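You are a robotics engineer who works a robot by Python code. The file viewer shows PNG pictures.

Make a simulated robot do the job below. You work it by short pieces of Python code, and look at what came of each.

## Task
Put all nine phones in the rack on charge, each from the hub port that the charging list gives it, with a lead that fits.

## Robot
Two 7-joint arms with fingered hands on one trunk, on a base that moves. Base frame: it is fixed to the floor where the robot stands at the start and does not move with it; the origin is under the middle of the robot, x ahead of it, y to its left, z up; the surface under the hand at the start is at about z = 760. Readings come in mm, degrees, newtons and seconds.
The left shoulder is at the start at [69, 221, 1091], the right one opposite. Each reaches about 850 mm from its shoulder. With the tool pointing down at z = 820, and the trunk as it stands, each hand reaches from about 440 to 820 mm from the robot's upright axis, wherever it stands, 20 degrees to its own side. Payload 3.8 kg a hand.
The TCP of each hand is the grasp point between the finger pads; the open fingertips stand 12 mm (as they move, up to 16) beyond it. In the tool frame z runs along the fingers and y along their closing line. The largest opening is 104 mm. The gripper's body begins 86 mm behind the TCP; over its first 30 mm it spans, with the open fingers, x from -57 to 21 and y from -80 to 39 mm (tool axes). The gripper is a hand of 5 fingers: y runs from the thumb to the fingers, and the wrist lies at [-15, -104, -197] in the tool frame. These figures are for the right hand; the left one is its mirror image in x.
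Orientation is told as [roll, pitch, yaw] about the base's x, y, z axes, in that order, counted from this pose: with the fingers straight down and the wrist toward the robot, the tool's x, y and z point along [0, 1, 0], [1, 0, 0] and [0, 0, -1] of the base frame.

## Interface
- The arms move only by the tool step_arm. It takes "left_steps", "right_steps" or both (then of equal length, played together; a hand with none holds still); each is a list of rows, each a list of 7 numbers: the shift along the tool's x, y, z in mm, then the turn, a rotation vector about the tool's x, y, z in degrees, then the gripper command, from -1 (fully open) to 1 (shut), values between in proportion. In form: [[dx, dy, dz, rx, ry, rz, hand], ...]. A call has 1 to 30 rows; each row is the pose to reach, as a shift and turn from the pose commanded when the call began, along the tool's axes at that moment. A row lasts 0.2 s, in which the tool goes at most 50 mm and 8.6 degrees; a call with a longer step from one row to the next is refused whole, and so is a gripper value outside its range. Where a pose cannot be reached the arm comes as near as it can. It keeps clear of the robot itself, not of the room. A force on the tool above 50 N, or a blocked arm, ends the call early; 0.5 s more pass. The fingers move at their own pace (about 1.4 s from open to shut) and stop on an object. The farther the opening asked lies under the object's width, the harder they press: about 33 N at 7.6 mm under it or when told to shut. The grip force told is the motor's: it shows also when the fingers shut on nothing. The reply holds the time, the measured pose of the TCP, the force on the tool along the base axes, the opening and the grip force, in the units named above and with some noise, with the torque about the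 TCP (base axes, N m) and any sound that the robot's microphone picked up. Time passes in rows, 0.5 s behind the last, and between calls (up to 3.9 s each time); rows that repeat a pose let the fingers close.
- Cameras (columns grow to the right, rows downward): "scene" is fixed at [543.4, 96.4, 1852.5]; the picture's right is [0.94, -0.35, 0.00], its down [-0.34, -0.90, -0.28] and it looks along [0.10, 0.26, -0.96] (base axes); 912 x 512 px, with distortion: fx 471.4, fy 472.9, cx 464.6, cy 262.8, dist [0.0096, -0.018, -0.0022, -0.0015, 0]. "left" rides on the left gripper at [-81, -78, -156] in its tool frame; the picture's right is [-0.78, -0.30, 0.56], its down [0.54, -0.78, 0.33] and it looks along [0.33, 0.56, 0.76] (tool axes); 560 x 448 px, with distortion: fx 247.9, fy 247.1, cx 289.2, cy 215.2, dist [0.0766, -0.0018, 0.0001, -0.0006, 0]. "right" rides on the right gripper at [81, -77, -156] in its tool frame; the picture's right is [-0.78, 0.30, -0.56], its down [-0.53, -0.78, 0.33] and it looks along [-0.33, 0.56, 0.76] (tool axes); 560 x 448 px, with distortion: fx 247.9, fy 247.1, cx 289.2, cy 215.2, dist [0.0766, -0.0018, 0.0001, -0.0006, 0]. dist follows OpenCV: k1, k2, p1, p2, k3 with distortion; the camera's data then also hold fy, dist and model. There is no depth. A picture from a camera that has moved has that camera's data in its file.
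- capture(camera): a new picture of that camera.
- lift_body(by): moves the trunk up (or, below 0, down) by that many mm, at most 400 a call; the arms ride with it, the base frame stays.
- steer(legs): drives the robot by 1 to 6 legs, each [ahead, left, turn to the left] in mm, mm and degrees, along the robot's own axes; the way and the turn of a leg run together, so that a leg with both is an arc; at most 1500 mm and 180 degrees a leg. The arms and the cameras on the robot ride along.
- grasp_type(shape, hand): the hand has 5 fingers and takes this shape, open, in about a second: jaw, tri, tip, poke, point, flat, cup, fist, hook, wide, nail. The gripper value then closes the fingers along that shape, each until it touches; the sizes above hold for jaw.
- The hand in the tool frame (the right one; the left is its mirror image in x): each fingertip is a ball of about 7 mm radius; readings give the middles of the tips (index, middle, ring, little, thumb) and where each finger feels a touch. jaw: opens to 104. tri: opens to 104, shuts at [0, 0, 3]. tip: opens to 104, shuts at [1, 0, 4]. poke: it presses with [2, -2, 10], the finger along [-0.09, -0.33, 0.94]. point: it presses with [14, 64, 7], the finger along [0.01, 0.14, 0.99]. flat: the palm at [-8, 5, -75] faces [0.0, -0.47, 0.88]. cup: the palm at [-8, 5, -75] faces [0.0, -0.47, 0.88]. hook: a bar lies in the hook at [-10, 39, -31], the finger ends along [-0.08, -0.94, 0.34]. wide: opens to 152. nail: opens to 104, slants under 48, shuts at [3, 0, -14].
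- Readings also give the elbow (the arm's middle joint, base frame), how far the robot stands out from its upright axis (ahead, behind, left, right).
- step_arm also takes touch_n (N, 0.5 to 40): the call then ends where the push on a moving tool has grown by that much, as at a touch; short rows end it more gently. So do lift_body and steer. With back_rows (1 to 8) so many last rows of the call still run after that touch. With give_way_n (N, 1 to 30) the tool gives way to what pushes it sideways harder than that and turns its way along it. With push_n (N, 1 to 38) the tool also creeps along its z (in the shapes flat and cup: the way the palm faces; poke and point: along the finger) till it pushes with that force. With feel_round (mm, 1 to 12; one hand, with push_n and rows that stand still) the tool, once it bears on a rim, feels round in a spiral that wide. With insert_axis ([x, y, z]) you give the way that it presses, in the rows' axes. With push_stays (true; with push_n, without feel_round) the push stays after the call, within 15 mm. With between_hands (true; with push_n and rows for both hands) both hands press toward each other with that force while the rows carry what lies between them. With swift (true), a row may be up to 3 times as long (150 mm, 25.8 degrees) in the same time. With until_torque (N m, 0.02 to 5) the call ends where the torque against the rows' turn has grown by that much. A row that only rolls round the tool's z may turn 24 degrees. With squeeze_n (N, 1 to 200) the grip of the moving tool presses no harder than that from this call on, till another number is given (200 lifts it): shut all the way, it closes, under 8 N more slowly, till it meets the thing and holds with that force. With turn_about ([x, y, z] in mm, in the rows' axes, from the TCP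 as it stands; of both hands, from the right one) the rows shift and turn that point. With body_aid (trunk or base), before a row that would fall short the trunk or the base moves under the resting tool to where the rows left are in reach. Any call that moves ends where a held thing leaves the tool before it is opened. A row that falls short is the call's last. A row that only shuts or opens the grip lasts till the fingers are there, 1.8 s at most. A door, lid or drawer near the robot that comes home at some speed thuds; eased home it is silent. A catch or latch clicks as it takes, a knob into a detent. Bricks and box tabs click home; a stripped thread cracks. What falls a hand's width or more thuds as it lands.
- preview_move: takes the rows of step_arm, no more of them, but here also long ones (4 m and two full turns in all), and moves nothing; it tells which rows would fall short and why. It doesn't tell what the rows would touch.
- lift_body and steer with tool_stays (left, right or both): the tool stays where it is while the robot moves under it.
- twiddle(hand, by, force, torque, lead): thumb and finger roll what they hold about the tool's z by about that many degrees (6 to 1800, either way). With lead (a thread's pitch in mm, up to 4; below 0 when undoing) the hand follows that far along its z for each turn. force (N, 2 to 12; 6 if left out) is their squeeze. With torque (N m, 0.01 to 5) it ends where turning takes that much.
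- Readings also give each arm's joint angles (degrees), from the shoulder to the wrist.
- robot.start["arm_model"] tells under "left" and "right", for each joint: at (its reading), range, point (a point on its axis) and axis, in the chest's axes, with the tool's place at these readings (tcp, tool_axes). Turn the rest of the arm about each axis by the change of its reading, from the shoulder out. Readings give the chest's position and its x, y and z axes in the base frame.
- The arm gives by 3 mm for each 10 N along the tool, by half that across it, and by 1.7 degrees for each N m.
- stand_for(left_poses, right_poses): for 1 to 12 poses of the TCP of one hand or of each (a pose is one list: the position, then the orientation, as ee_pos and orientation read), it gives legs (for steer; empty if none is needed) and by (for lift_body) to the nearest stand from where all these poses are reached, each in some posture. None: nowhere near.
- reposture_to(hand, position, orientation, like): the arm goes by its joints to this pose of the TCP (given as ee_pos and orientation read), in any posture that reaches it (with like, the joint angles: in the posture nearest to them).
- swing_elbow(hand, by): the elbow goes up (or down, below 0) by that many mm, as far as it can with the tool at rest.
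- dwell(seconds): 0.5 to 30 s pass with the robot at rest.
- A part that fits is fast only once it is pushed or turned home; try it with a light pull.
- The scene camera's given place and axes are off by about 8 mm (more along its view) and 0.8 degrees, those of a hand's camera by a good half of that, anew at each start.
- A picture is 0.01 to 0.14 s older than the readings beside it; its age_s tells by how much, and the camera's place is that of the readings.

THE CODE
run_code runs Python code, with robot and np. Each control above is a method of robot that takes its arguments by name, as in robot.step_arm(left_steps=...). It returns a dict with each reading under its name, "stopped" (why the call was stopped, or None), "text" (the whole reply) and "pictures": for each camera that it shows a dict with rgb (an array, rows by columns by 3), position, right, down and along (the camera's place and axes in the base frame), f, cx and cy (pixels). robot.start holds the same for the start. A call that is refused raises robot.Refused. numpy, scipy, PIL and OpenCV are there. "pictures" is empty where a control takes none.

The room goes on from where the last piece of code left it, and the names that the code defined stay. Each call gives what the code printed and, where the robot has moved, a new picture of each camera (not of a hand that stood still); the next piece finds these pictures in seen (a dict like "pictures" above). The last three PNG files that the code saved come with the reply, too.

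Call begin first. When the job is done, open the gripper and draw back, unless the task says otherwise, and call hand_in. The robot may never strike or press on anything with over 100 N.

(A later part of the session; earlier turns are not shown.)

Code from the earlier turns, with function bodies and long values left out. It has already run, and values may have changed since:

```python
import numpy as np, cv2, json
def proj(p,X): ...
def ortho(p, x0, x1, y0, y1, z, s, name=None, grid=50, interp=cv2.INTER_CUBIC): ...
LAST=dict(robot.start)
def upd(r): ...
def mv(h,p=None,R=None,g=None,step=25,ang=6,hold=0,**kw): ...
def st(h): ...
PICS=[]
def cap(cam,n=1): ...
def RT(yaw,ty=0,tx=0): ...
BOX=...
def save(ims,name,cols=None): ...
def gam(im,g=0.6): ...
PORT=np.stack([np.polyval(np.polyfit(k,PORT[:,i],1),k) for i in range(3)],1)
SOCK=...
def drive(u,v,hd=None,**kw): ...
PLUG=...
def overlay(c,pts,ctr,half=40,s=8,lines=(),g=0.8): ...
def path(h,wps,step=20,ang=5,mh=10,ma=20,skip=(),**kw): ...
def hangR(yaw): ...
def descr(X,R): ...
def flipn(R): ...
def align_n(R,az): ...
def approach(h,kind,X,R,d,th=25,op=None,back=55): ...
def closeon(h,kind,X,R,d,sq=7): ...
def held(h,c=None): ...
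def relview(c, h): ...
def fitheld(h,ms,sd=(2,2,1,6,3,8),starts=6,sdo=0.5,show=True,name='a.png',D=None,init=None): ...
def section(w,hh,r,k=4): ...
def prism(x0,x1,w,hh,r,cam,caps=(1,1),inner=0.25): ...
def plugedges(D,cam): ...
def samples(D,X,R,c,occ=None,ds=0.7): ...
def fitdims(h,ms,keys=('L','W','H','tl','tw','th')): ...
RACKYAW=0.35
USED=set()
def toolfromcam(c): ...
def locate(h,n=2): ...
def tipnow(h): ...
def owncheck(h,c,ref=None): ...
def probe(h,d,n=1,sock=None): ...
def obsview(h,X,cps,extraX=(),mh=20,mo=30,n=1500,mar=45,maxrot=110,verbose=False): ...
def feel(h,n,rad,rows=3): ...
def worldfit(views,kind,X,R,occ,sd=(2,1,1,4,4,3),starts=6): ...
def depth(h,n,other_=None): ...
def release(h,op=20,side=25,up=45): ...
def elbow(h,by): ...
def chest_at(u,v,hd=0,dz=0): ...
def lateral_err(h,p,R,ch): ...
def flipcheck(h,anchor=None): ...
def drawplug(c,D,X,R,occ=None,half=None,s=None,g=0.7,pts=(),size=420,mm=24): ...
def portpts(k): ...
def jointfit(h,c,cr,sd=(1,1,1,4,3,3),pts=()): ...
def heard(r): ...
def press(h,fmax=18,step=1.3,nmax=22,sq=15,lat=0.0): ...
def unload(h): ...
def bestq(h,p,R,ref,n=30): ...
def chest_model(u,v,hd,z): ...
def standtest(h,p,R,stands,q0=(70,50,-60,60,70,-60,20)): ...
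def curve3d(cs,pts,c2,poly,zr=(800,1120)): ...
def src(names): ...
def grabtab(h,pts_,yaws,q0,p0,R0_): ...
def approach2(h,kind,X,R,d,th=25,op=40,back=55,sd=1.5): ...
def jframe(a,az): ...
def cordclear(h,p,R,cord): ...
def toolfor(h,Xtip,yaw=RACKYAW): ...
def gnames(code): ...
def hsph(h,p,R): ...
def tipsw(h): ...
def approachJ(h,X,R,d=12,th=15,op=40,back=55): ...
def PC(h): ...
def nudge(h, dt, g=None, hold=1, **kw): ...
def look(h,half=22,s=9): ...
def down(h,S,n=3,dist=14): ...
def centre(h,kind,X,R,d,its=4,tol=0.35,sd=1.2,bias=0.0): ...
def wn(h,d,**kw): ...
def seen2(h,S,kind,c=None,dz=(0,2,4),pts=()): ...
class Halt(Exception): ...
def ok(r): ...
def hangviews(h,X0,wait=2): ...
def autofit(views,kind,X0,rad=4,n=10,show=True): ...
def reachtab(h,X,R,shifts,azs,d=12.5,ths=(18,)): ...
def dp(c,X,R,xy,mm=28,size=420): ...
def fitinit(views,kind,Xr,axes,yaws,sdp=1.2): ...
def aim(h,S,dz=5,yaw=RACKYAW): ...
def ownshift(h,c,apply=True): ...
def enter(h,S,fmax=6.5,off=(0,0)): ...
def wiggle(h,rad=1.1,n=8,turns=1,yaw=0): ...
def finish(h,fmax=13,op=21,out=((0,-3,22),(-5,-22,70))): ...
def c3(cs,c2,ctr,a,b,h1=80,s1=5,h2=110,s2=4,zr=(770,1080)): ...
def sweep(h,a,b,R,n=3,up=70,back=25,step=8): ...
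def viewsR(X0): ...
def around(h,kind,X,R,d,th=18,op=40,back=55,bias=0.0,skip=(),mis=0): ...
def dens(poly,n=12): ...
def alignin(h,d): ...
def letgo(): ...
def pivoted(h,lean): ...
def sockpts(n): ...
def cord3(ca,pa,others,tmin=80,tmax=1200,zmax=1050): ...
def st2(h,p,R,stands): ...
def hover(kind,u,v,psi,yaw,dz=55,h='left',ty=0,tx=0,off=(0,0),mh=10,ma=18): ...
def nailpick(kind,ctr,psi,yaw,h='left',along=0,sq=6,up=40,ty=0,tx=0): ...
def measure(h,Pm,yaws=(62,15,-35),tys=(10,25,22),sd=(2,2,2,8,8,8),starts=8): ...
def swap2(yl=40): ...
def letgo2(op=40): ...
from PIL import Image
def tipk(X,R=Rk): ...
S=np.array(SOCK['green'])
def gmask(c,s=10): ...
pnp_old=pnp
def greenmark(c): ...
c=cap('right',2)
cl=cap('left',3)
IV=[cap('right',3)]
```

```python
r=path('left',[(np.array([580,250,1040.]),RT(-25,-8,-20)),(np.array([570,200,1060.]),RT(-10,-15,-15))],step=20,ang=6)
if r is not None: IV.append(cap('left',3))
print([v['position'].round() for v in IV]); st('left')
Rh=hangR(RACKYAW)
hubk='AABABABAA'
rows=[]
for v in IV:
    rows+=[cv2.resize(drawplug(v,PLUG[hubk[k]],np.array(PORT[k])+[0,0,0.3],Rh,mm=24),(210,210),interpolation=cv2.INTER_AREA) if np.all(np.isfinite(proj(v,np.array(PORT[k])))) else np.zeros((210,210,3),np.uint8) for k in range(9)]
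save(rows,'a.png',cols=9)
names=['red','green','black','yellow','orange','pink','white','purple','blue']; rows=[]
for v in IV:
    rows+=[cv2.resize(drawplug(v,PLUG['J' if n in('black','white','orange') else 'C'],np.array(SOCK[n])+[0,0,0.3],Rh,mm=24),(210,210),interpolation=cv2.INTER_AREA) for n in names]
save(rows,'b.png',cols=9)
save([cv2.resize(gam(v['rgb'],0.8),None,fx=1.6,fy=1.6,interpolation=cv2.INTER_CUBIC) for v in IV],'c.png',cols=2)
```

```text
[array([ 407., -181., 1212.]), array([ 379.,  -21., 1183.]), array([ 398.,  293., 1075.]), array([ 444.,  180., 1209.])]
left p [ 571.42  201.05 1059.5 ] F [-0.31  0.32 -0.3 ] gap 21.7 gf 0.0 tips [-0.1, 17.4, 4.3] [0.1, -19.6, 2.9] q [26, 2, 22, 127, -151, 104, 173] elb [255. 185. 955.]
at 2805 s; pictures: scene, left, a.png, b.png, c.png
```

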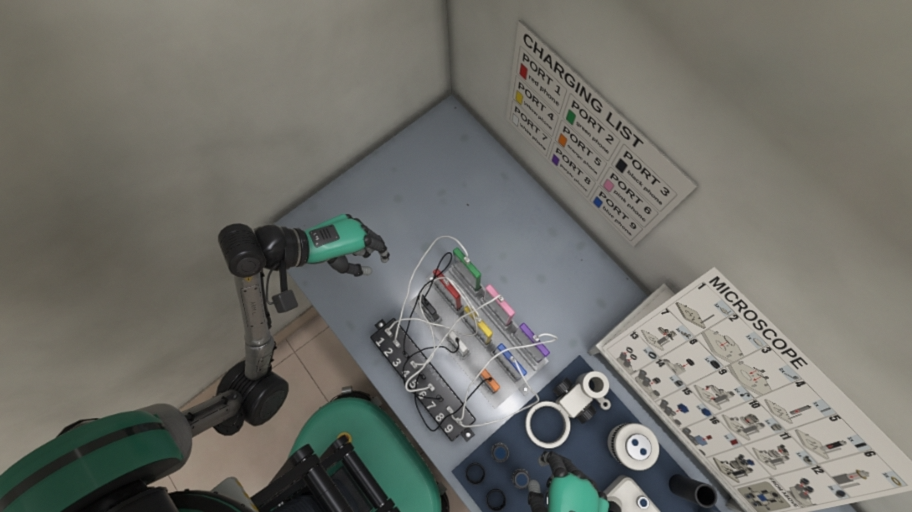

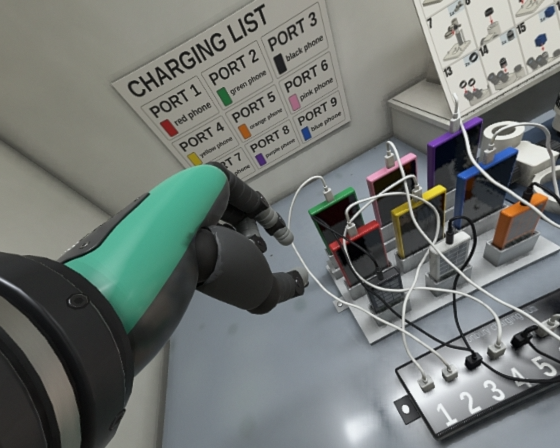

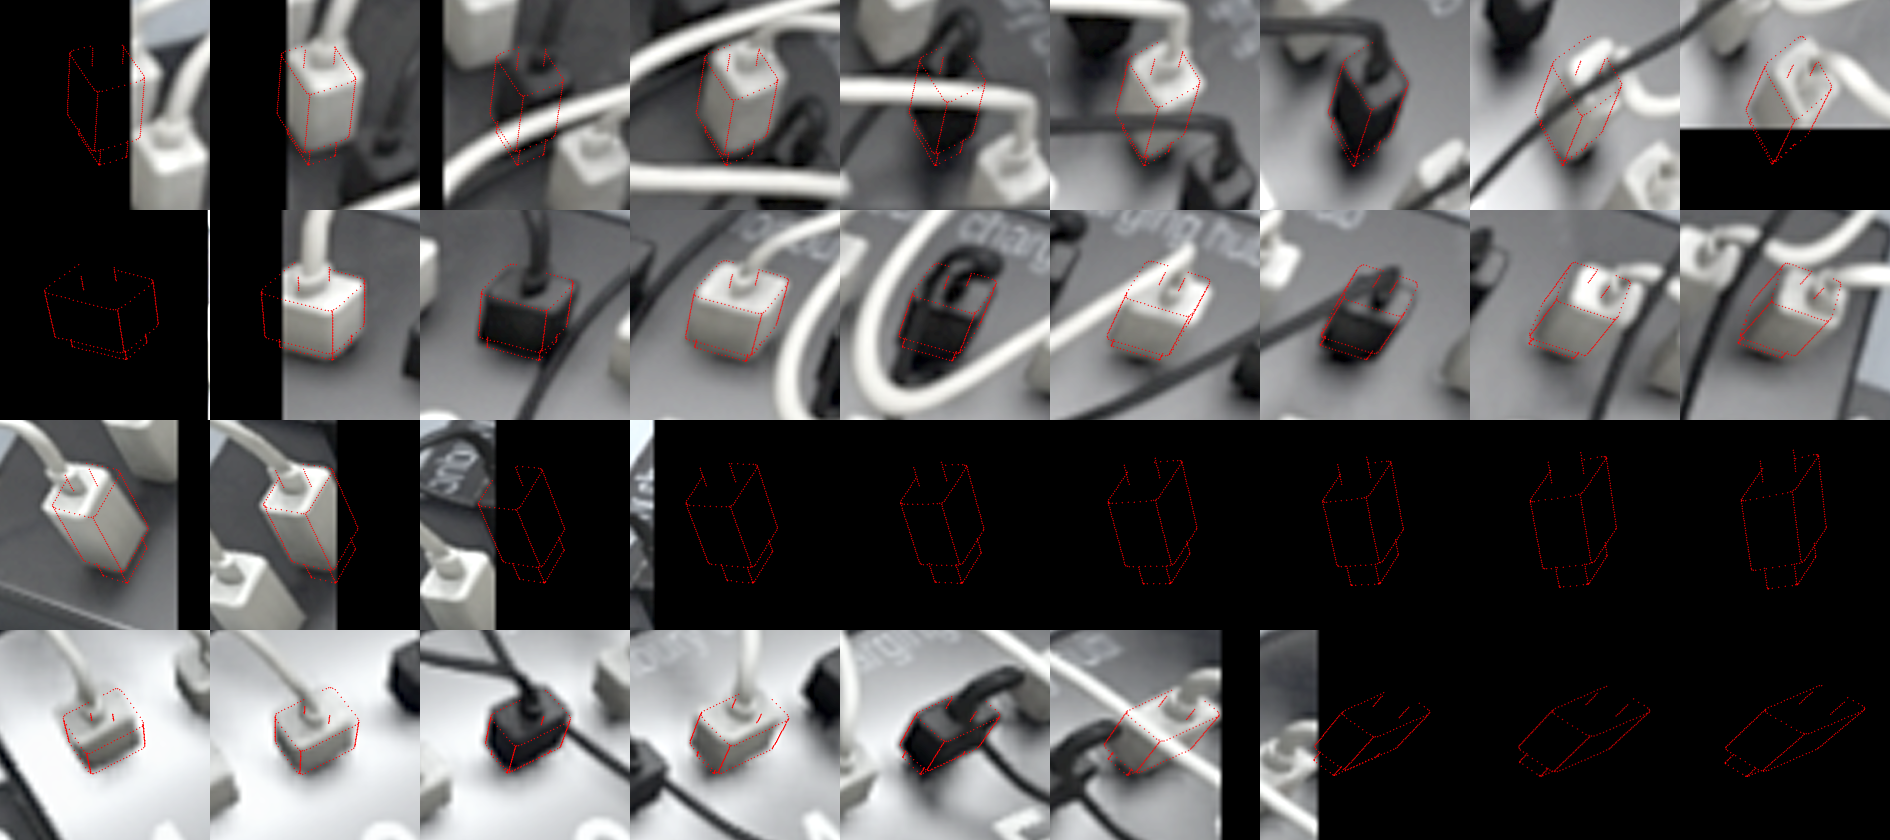

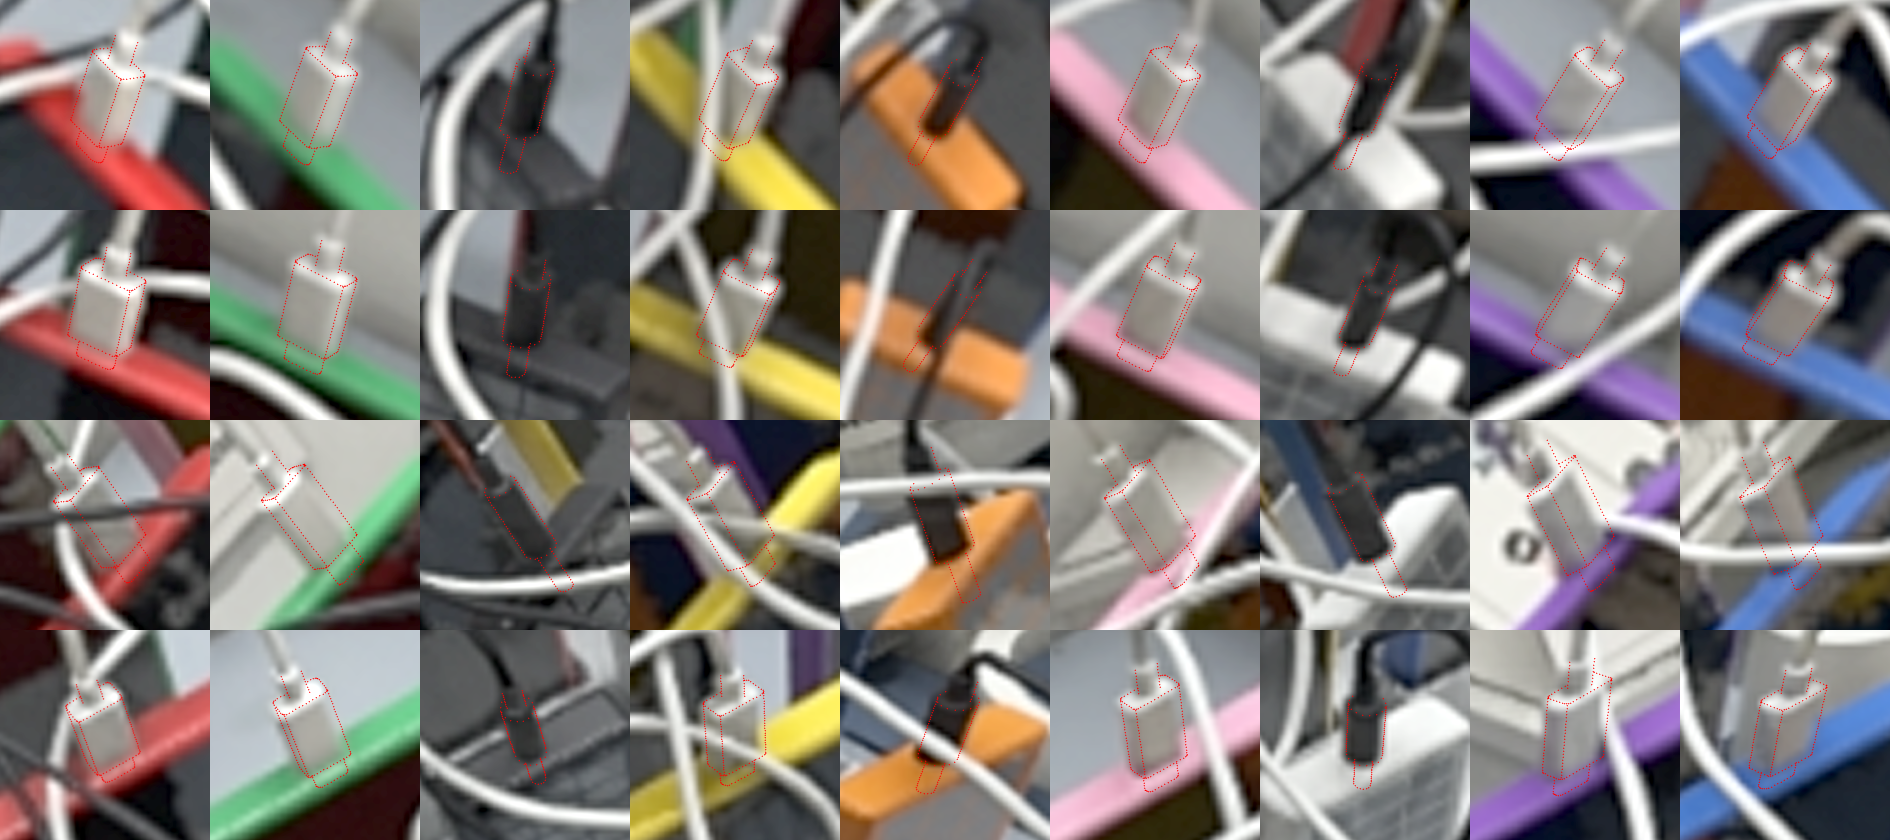

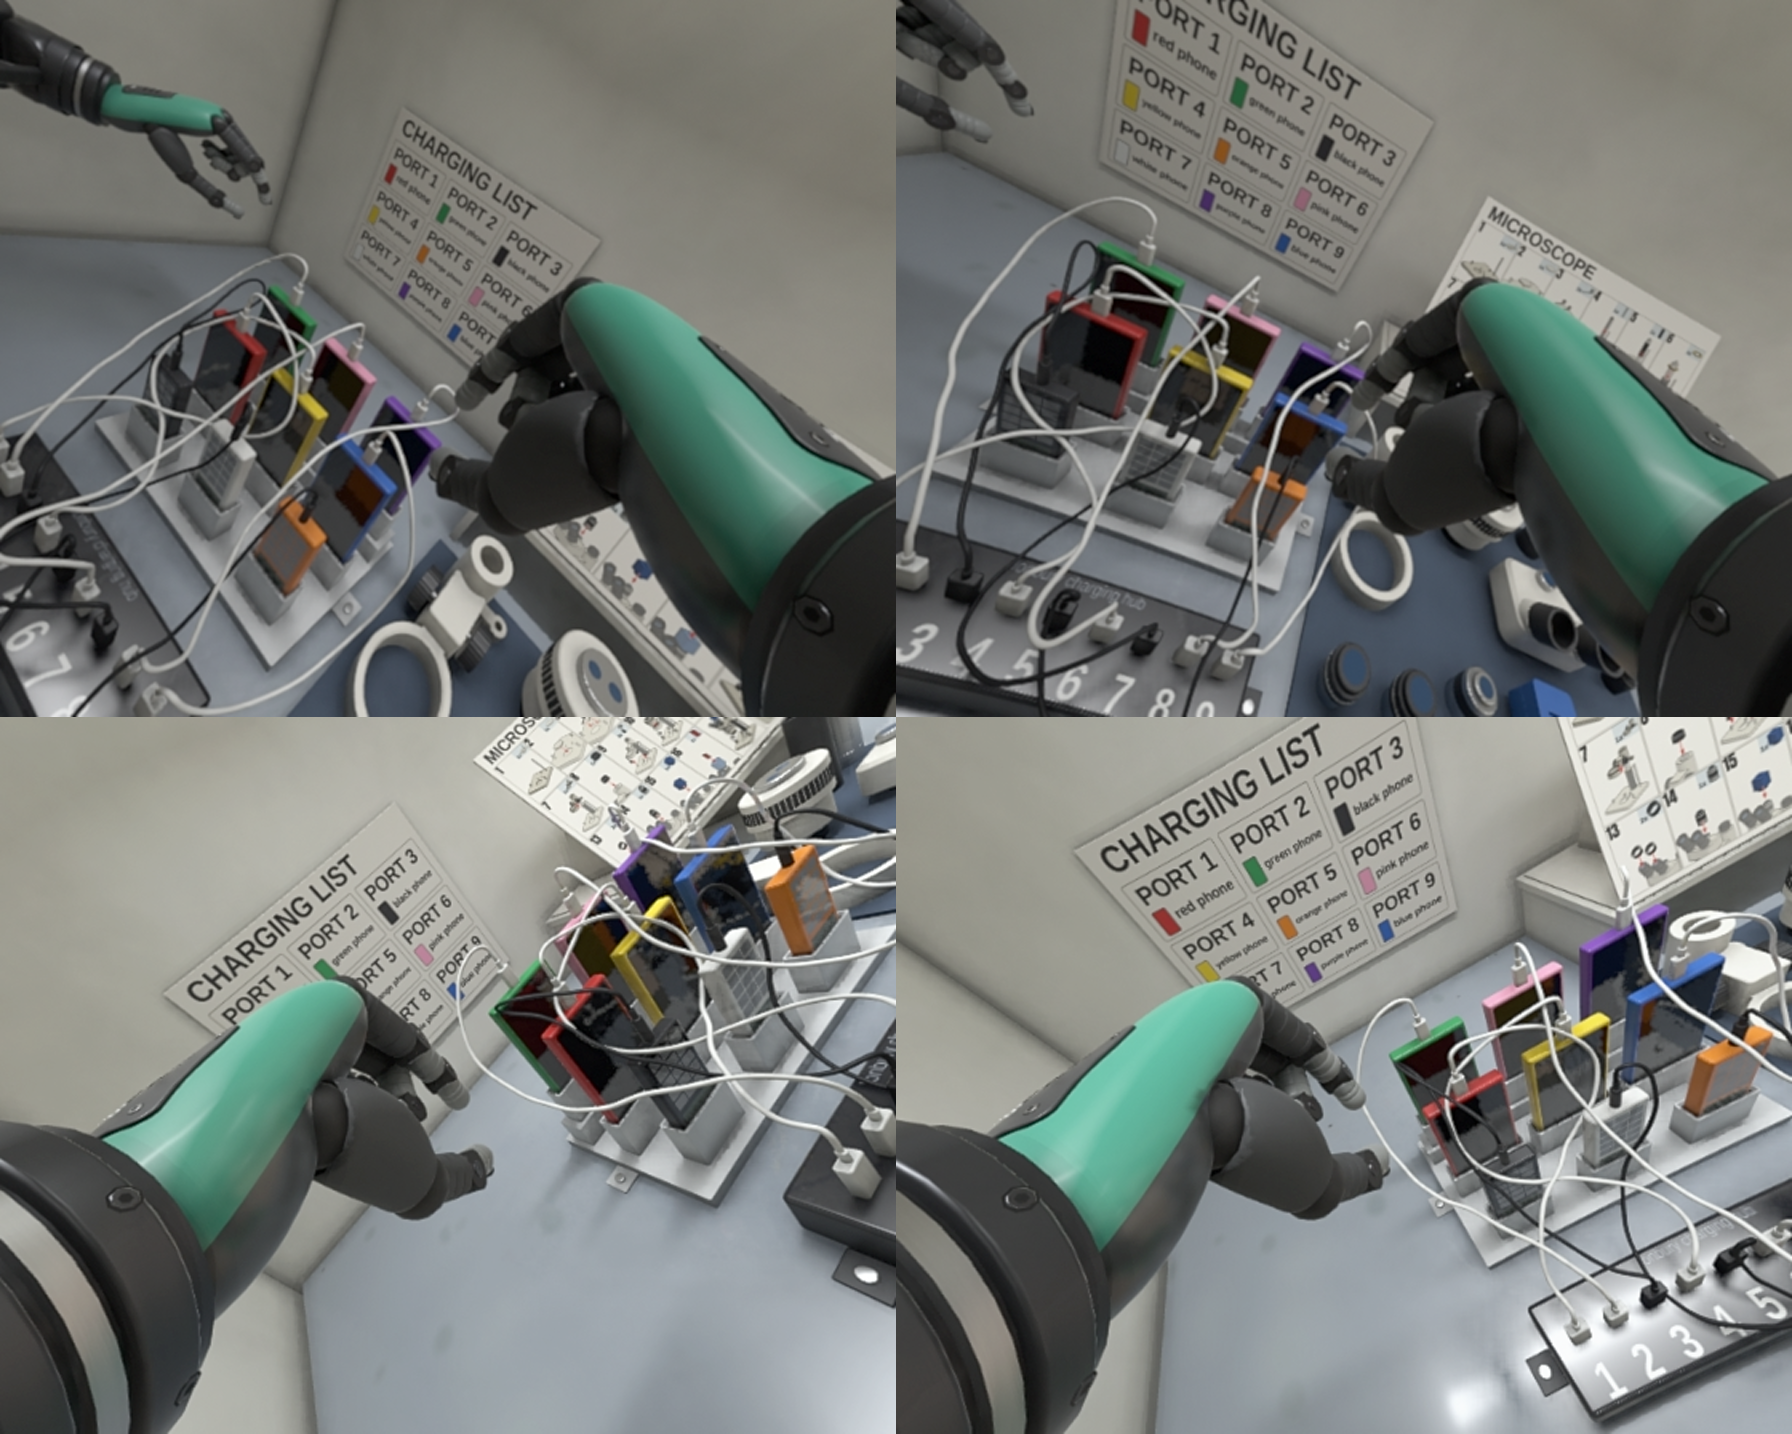

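```python
r=path('left',[(np.array([585,265,1090.]),RT(-25,-5,-30))],step=20,ang=6); print(None if r is None else r['stopped'])
mv('left',g=-1,hold=6); mv('right',g=-1,hold=6)
drive(10,-56); upd(robot.dwell(seconds=8)); st('left'); st('right'); print(heard(LAST))
cs=cap('scene',3); first=[p for p in PICS if p['cam']=='scene'][0]
Image.fromarray(np.vstack([ortho(first,400,1040,-700,560,780,1.2),ortho(cs,400,1040,-700,560,780,1.2)])).save('a.png')
```

```text
None
base (array([ 13.87, -57.97]), 0.10000000000000142) None 
left p [ 506.8   264.12 1090.  ] F [-0.51 -0.24  0.  ] gap 100.2 gf 0.2 tips [0.4, 58.2, 1.9] [0.0, -58.9, 0.7] q [24, 13, 31, 120, -126, 92, 154] elb [163. 246. 959.]
right p [ 482.64 -216.89 1149.3 ] F [-0.99 -0.39 -0.8 ] gap 100.2 gf 0.1 tips [-0.2, 55.2, 3.7] [0.2, -60.5, 1.6] q [94, 73, -72, 118, 96, -57, 23] elb [ 157. -549. 1224.]
[]
at 2823 s; pictures: scene, right, left, a.png
```

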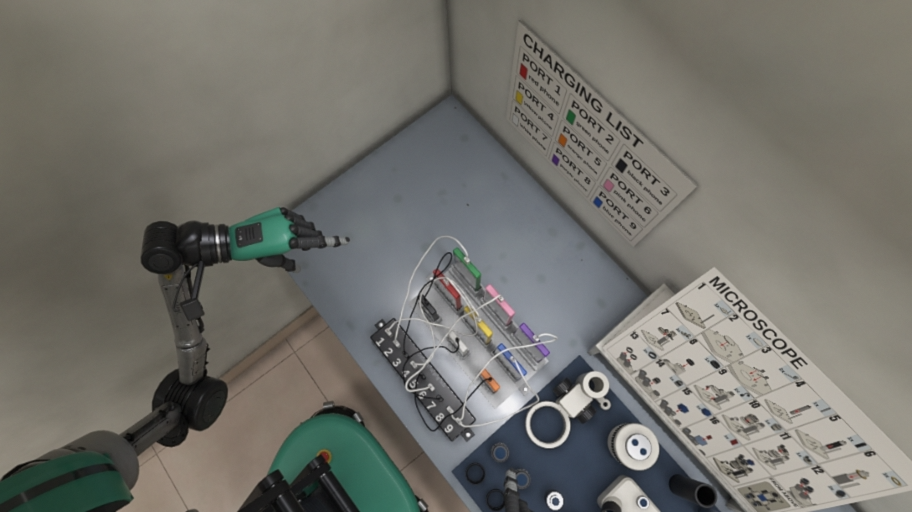

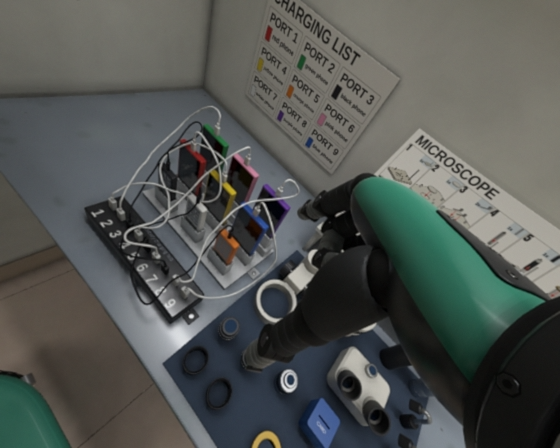

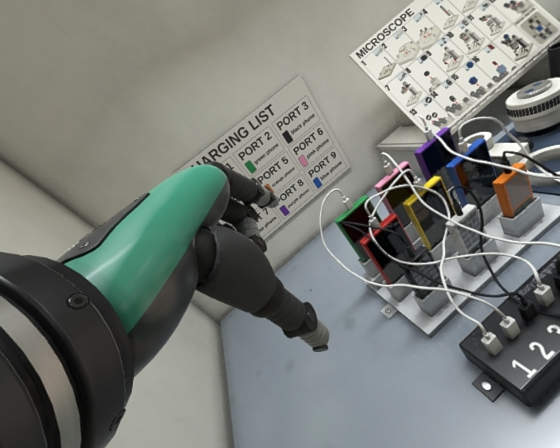

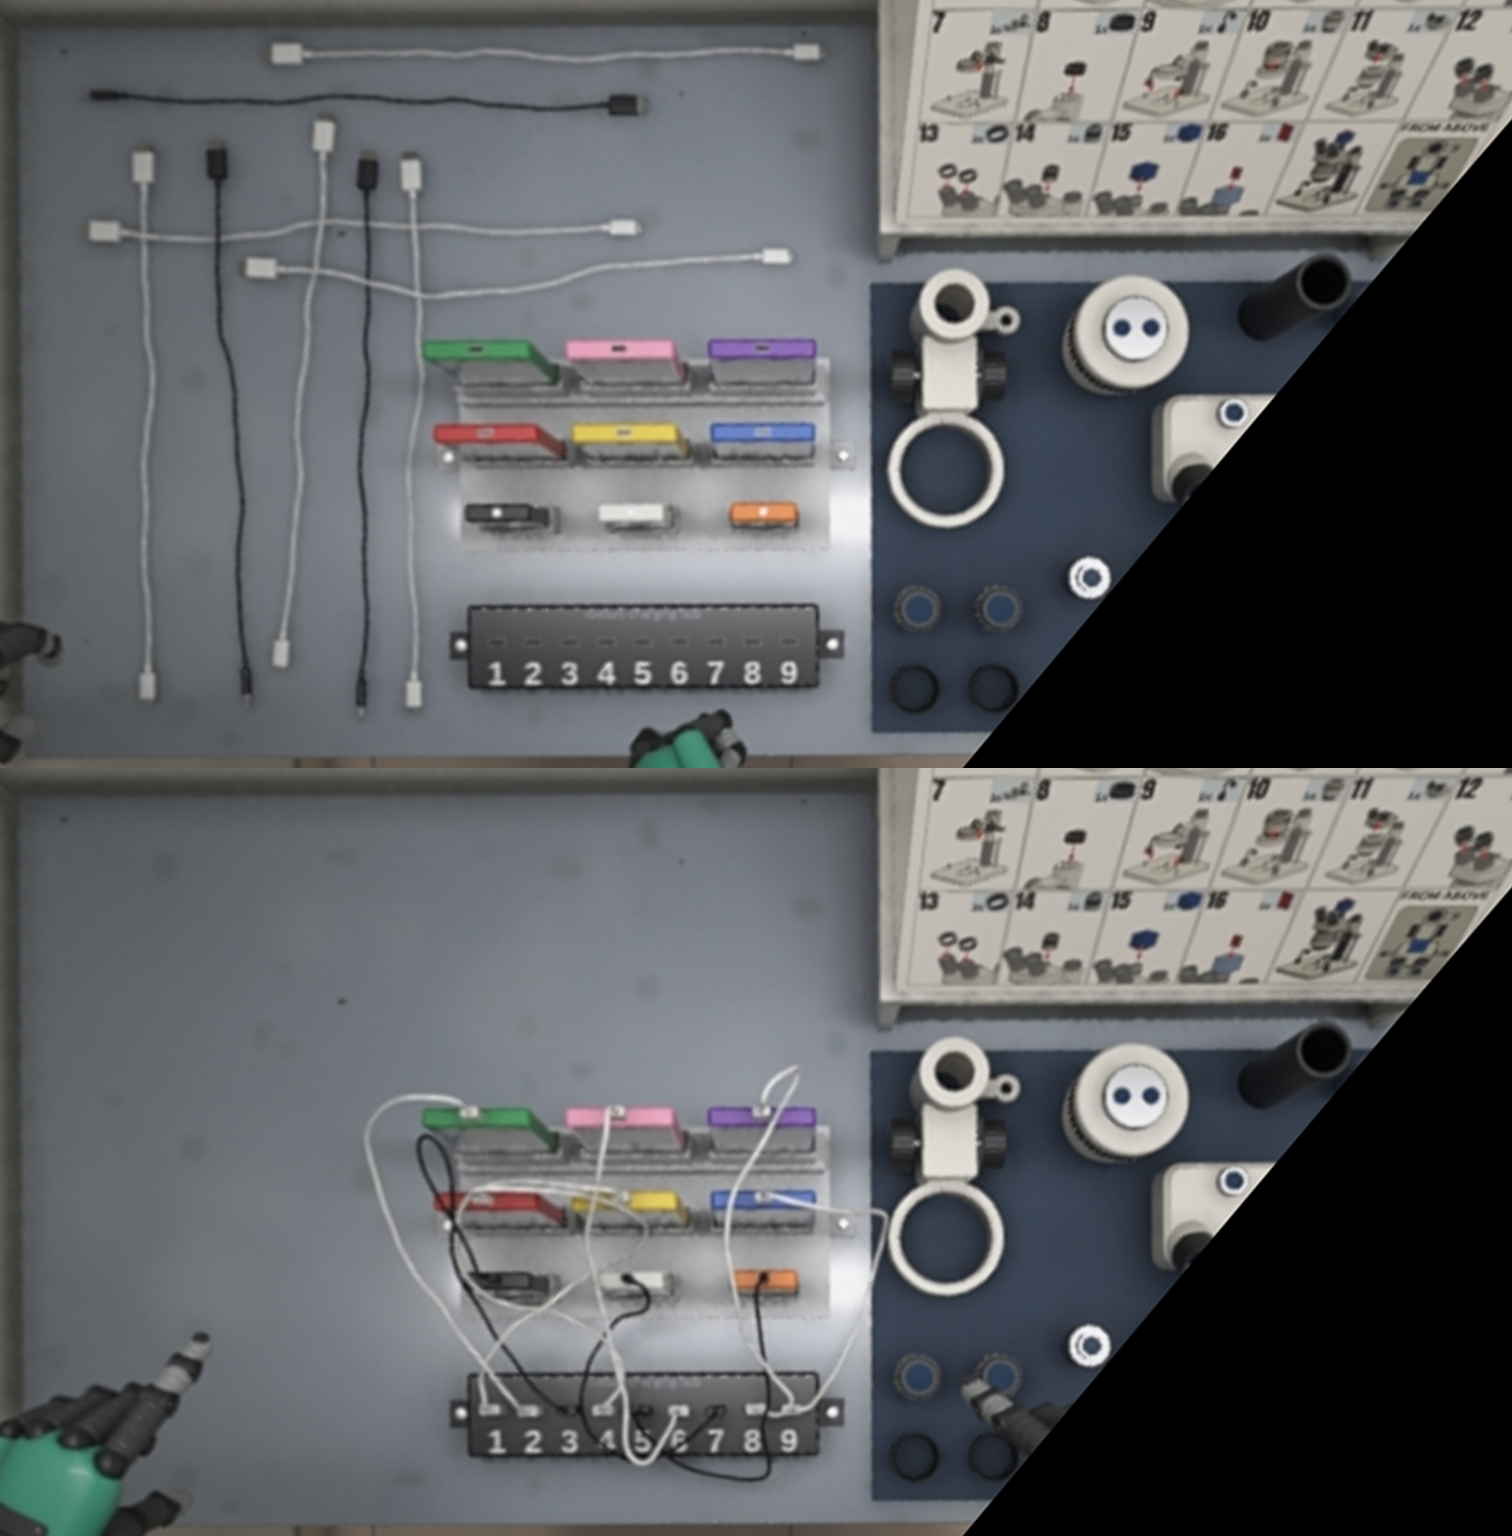

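Request:
hand_in()

```text
Handed in.
```

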